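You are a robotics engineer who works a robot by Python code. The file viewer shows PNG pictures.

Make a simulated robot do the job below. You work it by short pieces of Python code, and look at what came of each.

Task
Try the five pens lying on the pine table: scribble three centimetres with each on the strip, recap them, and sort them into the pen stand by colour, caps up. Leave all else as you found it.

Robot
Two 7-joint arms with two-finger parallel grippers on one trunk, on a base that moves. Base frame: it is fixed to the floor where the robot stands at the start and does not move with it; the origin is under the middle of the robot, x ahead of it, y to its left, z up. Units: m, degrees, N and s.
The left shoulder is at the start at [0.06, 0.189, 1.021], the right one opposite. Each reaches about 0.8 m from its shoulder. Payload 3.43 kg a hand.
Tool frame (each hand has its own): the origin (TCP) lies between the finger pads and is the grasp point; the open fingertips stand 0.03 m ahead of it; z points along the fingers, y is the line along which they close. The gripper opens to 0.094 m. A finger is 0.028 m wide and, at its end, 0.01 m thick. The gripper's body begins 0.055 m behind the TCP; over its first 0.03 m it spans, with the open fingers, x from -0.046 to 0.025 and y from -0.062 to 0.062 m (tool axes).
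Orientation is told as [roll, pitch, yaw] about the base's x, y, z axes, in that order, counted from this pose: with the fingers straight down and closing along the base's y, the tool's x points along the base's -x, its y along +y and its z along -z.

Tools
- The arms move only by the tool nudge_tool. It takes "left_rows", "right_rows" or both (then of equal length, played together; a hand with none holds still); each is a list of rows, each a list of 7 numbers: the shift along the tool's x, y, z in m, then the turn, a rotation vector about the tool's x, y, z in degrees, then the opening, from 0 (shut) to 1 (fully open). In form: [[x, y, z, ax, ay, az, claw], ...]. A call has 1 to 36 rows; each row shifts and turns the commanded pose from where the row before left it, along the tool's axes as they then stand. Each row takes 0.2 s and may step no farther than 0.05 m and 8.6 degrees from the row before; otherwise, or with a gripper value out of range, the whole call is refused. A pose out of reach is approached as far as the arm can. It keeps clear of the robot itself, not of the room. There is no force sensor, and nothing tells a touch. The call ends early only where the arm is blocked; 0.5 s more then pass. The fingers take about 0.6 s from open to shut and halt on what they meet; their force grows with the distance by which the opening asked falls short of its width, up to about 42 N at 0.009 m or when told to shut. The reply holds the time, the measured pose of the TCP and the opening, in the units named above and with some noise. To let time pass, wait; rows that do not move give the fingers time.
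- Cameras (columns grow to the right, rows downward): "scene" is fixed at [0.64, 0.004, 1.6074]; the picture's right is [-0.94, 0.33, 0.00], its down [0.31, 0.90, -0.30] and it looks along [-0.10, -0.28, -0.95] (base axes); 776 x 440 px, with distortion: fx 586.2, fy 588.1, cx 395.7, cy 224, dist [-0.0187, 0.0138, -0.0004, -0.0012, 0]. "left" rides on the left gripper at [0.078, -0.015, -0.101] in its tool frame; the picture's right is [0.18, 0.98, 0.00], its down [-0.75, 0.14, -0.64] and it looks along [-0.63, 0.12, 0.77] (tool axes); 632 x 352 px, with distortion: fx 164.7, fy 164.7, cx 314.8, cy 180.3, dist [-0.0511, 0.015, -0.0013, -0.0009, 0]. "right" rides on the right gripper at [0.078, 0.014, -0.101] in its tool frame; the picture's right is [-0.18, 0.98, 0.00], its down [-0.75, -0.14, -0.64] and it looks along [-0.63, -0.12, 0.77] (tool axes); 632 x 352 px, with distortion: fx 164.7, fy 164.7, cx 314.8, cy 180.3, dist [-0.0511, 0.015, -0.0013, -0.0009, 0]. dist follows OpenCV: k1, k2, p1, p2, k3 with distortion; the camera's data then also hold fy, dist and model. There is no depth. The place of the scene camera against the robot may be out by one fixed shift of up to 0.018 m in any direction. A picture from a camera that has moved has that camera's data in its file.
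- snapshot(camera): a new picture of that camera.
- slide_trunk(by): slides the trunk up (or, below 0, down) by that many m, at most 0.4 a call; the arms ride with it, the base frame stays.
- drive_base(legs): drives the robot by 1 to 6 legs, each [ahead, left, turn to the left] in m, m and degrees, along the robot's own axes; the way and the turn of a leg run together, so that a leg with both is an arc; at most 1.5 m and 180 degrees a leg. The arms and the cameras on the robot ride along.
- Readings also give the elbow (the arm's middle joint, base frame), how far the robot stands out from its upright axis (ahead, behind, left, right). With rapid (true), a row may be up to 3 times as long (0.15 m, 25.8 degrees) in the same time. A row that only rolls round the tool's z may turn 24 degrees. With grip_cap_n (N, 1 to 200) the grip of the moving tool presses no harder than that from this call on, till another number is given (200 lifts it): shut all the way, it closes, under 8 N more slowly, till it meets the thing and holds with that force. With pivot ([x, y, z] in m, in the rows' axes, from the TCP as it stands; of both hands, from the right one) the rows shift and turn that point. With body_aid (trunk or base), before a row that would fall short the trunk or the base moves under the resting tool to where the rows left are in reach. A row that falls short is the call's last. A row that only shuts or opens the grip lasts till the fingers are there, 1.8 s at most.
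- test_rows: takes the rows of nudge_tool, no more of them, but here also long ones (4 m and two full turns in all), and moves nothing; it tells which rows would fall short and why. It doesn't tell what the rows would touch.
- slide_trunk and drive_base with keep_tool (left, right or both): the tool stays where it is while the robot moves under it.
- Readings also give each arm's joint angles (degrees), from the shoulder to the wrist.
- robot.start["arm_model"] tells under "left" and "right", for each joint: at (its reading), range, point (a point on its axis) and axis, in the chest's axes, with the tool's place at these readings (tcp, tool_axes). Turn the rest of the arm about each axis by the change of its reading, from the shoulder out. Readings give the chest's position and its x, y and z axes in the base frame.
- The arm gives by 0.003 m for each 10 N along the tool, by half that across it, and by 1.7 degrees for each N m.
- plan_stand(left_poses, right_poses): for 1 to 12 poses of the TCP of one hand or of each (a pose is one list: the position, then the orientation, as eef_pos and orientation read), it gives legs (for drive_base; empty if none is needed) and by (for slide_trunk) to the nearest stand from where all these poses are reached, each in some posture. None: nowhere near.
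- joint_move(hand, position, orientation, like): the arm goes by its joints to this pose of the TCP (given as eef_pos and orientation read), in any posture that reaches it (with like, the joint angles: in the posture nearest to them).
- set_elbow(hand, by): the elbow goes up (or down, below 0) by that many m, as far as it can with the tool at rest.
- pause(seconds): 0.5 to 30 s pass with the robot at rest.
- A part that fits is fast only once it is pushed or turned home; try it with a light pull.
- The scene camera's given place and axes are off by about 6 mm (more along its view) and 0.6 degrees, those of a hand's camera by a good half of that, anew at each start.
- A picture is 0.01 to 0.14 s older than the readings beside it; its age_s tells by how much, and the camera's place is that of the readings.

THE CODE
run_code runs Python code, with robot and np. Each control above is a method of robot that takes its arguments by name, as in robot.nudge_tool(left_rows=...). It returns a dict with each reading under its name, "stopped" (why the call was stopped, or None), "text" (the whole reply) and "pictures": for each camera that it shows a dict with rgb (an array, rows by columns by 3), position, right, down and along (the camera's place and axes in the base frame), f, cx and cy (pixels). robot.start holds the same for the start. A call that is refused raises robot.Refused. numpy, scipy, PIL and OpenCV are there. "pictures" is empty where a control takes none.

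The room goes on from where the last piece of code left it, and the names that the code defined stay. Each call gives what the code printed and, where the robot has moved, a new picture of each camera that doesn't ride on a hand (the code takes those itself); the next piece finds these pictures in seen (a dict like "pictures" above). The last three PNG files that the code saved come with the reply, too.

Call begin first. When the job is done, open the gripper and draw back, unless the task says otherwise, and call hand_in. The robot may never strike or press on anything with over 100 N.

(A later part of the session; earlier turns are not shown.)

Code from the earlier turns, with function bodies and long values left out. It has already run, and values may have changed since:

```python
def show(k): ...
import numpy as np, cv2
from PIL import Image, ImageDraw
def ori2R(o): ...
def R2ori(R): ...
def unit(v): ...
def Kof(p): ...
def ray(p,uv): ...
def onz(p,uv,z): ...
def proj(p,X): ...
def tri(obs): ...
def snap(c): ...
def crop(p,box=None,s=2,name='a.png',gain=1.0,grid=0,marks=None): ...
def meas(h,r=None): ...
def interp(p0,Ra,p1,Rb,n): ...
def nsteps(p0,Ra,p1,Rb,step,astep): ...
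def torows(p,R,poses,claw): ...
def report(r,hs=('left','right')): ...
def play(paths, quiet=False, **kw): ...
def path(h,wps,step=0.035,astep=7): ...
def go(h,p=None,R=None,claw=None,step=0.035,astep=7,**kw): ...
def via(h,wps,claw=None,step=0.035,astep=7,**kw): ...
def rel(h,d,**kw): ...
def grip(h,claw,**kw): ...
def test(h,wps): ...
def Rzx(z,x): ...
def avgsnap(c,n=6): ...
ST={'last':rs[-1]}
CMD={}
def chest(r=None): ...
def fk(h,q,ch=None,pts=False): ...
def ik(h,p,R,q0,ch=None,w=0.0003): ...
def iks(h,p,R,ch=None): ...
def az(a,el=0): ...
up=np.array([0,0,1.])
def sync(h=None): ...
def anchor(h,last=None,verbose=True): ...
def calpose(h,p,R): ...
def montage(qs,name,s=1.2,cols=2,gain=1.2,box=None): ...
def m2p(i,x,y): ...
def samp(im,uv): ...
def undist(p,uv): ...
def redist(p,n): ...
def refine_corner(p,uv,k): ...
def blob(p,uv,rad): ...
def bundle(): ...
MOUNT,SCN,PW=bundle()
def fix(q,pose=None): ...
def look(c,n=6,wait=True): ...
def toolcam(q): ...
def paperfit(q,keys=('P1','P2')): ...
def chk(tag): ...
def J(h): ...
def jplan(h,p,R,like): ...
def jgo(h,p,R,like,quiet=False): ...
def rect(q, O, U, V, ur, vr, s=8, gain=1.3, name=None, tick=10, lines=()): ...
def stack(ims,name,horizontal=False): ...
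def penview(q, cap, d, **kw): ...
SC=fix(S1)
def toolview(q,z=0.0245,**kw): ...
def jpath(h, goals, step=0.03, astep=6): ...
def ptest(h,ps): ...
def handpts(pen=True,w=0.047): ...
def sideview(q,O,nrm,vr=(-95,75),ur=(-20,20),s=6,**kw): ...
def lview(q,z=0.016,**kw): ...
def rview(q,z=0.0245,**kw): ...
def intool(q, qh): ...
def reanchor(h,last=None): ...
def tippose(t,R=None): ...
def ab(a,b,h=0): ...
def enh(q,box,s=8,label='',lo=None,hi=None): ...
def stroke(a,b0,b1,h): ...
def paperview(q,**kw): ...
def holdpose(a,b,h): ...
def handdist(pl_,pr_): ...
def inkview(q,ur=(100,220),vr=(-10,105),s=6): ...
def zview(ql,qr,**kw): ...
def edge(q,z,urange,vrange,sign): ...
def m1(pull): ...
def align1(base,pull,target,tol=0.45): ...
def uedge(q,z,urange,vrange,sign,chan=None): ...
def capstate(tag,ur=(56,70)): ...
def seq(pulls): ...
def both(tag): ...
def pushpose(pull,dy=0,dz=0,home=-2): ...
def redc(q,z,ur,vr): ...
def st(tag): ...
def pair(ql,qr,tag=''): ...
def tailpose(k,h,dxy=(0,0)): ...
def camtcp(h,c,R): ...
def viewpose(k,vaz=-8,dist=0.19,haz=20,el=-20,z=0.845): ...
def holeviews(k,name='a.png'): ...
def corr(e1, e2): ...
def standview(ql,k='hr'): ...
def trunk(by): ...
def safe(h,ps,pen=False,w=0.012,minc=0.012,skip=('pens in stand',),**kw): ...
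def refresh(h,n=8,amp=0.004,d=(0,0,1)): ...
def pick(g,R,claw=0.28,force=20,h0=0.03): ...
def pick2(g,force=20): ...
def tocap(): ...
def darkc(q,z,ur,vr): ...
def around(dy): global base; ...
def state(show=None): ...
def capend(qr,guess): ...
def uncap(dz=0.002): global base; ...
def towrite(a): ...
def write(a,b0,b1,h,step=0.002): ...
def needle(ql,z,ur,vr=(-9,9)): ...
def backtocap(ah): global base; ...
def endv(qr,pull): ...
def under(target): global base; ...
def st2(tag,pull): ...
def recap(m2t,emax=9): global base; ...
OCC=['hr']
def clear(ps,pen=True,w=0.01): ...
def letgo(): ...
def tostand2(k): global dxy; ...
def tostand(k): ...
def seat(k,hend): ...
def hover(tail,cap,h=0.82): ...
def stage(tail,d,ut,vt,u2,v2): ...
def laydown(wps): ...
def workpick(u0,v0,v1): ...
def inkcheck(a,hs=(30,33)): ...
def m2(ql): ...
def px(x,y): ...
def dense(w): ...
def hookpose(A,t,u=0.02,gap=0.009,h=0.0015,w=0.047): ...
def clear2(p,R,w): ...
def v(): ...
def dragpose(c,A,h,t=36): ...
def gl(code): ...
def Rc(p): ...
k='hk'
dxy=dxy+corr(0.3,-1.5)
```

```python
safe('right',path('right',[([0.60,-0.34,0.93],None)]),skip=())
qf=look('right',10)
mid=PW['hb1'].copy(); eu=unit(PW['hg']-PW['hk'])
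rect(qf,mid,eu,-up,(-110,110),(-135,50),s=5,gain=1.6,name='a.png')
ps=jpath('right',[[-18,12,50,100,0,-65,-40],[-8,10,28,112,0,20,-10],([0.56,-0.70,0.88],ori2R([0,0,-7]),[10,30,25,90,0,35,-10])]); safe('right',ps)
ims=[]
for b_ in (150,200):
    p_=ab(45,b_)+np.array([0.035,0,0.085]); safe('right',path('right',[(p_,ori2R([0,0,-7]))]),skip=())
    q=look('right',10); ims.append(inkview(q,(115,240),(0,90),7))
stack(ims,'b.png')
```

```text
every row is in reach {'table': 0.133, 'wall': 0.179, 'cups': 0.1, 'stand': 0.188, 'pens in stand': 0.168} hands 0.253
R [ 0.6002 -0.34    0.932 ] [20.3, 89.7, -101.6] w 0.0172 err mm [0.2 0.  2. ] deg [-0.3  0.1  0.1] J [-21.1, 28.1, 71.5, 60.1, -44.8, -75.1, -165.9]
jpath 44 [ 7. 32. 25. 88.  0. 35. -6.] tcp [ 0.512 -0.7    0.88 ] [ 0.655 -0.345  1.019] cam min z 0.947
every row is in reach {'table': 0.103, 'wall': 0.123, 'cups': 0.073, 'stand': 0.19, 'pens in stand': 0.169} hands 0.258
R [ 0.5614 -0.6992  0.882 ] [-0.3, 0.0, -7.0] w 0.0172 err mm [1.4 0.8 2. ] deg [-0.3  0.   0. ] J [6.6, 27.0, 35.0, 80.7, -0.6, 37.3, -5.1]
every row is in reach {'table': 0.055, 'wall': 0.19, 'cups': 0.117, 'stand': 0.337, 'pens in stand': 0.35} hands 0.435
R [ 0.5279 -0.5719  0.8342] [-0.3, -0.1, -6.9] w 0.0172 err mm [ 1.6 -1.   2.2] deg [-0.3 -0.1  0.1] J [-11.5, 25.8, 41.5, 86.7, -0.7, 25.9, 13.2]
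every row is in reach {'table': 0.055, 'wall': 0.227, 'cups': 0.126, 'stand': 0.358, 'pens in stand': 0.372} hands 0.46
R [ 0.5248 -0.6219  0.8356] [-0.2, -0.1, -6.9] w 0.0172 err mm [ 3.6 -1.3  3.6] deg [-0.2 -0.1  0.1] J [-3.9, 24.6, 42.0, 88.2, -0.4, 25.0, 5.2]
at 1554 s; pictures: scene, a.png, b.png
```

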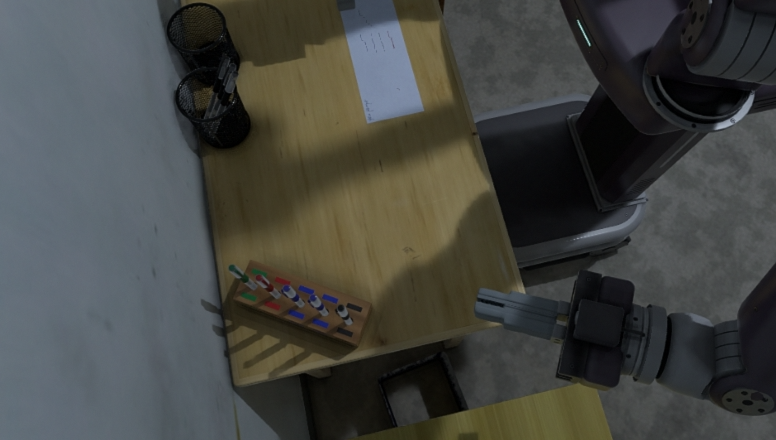

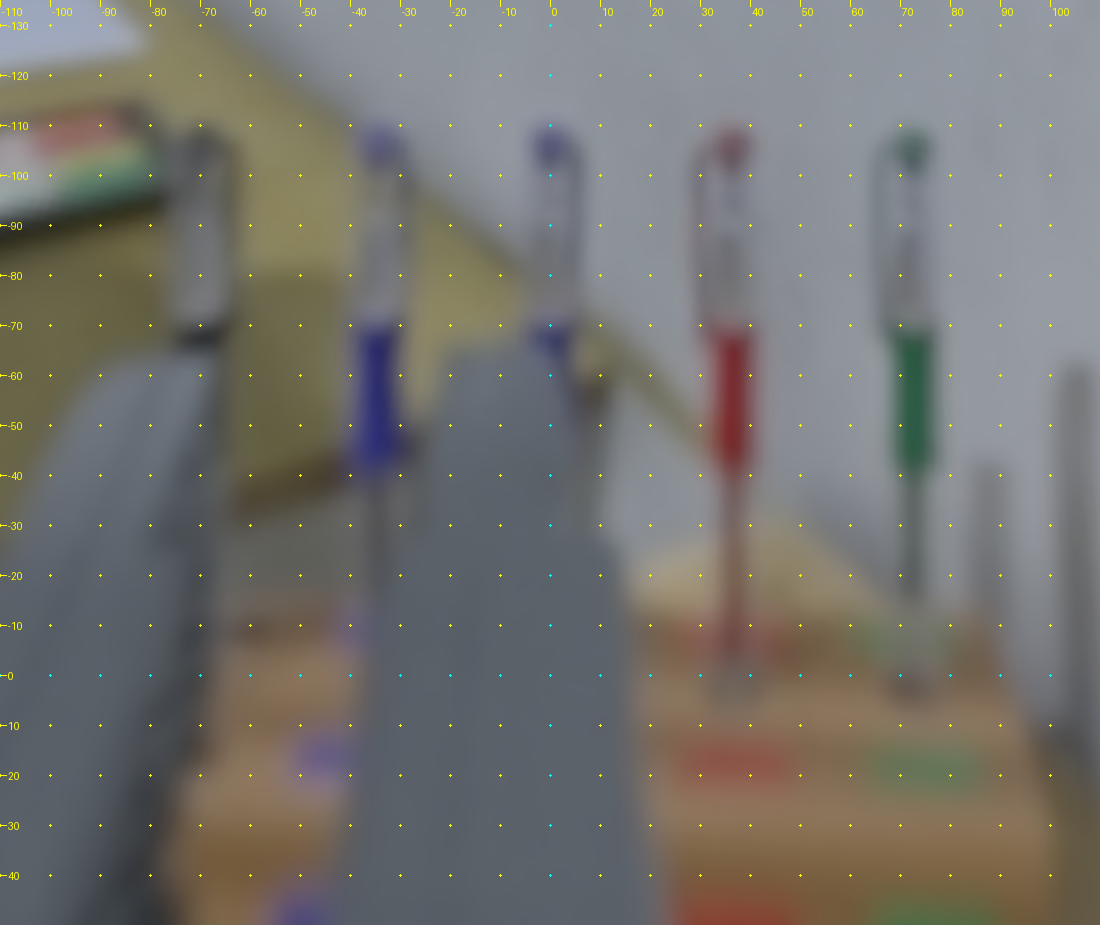

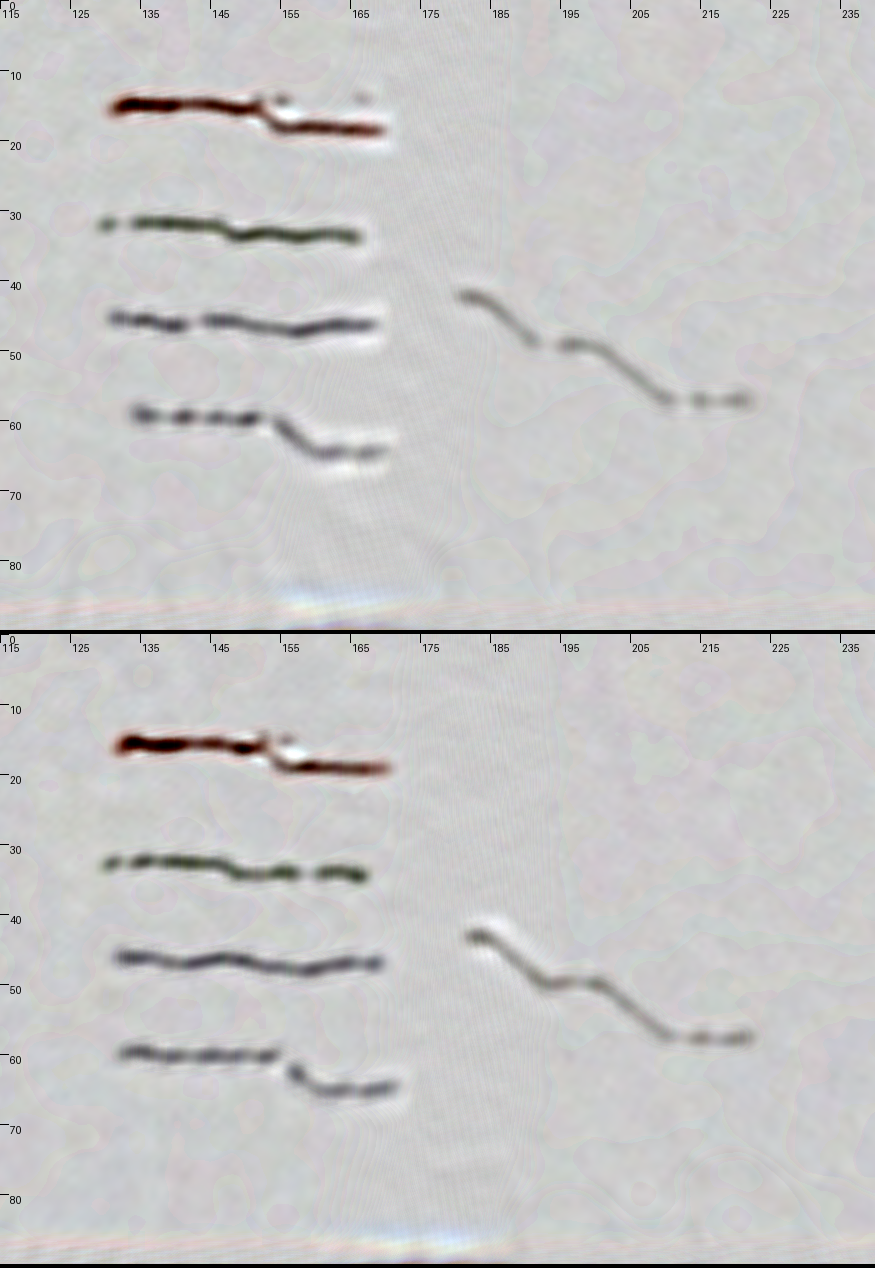

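```python
safe('right',path('right',[([0.50,-0.68,0.93],None),([0.44,-0.72,0.96],None)]),skip=())
grip('right',1.0,grip_cap_n=200,quiet=True)
safe('left',path('left',[(CMD['left'][0]+np.array([-0.05,0.03,0.02]),None)]),skip=())
grip('left',1.0,grip_cap_n=200,quiet=True)
robot.pause(seconds=2)
s=look('scene',10,False)
g_=lambda q:Image.fromarray(np.clip(np.array(q['rgb'],float)*1.5,0,255).astype(np.uint8)).crop((150,0,560,400)).resize((820,800),Image.BICUBIC)
stack([g_(SC),g_(s)],'a.png',True)
print(ST['last']['left_grip_width'],ST['last']['right_grip_width'])
```

```text
every row is in reach {'table': 0.08, 'wall': 0.231, 'cups': 0.147, 'stand': 0.402, 'pens in stand': 0.41} hands 0.497
R [ 0.4416 -0.7218  0.9629] [-0.2, -0.3, -7.1] w 0.0172 err mm [ 1.6 -1.8  2.9] deg [-0.2 -0.3 -0.1] J [15.4, -0.8, 36.8, 106.4, -0.1, 37.3, -14.4]
every row is in reach {'table': 0.219, 'wall': 0.325, 'cups': 0.489, 'stand': 0.281, 'pens in stand': 0.209} hands 0.597
L [ 0.4689 -0.0218  1.069 ] [-1.3, -79.8, -33.6] w 0.0023 err mm [-1.1 -1.8  4.1] deg [-0.1  0.3  0.1] J [77.1, 10.7, 41.7, 97.0, -108.8, -89.1, 29.5]
0.0941 0.0934
at 1560 s; pictures: scene, a.png
```

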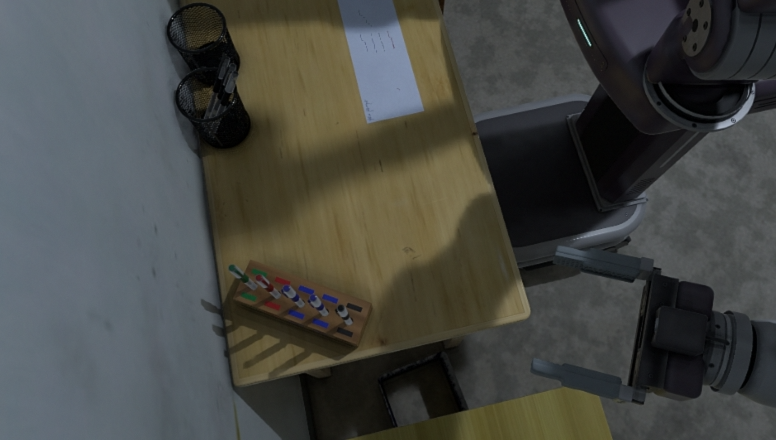

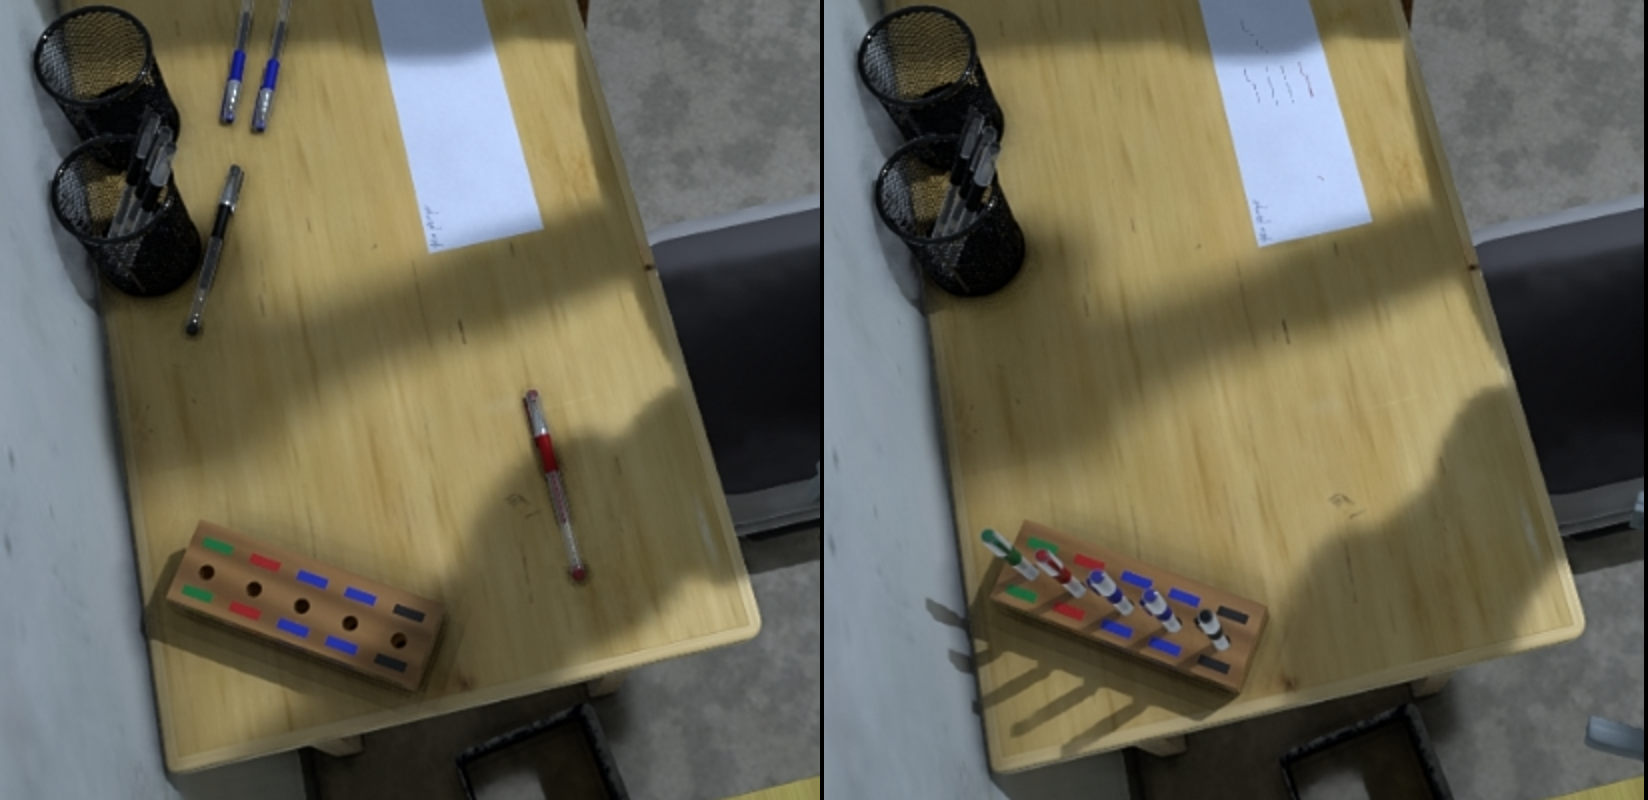

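Request:
hand_in()

```text
Handed in.
```

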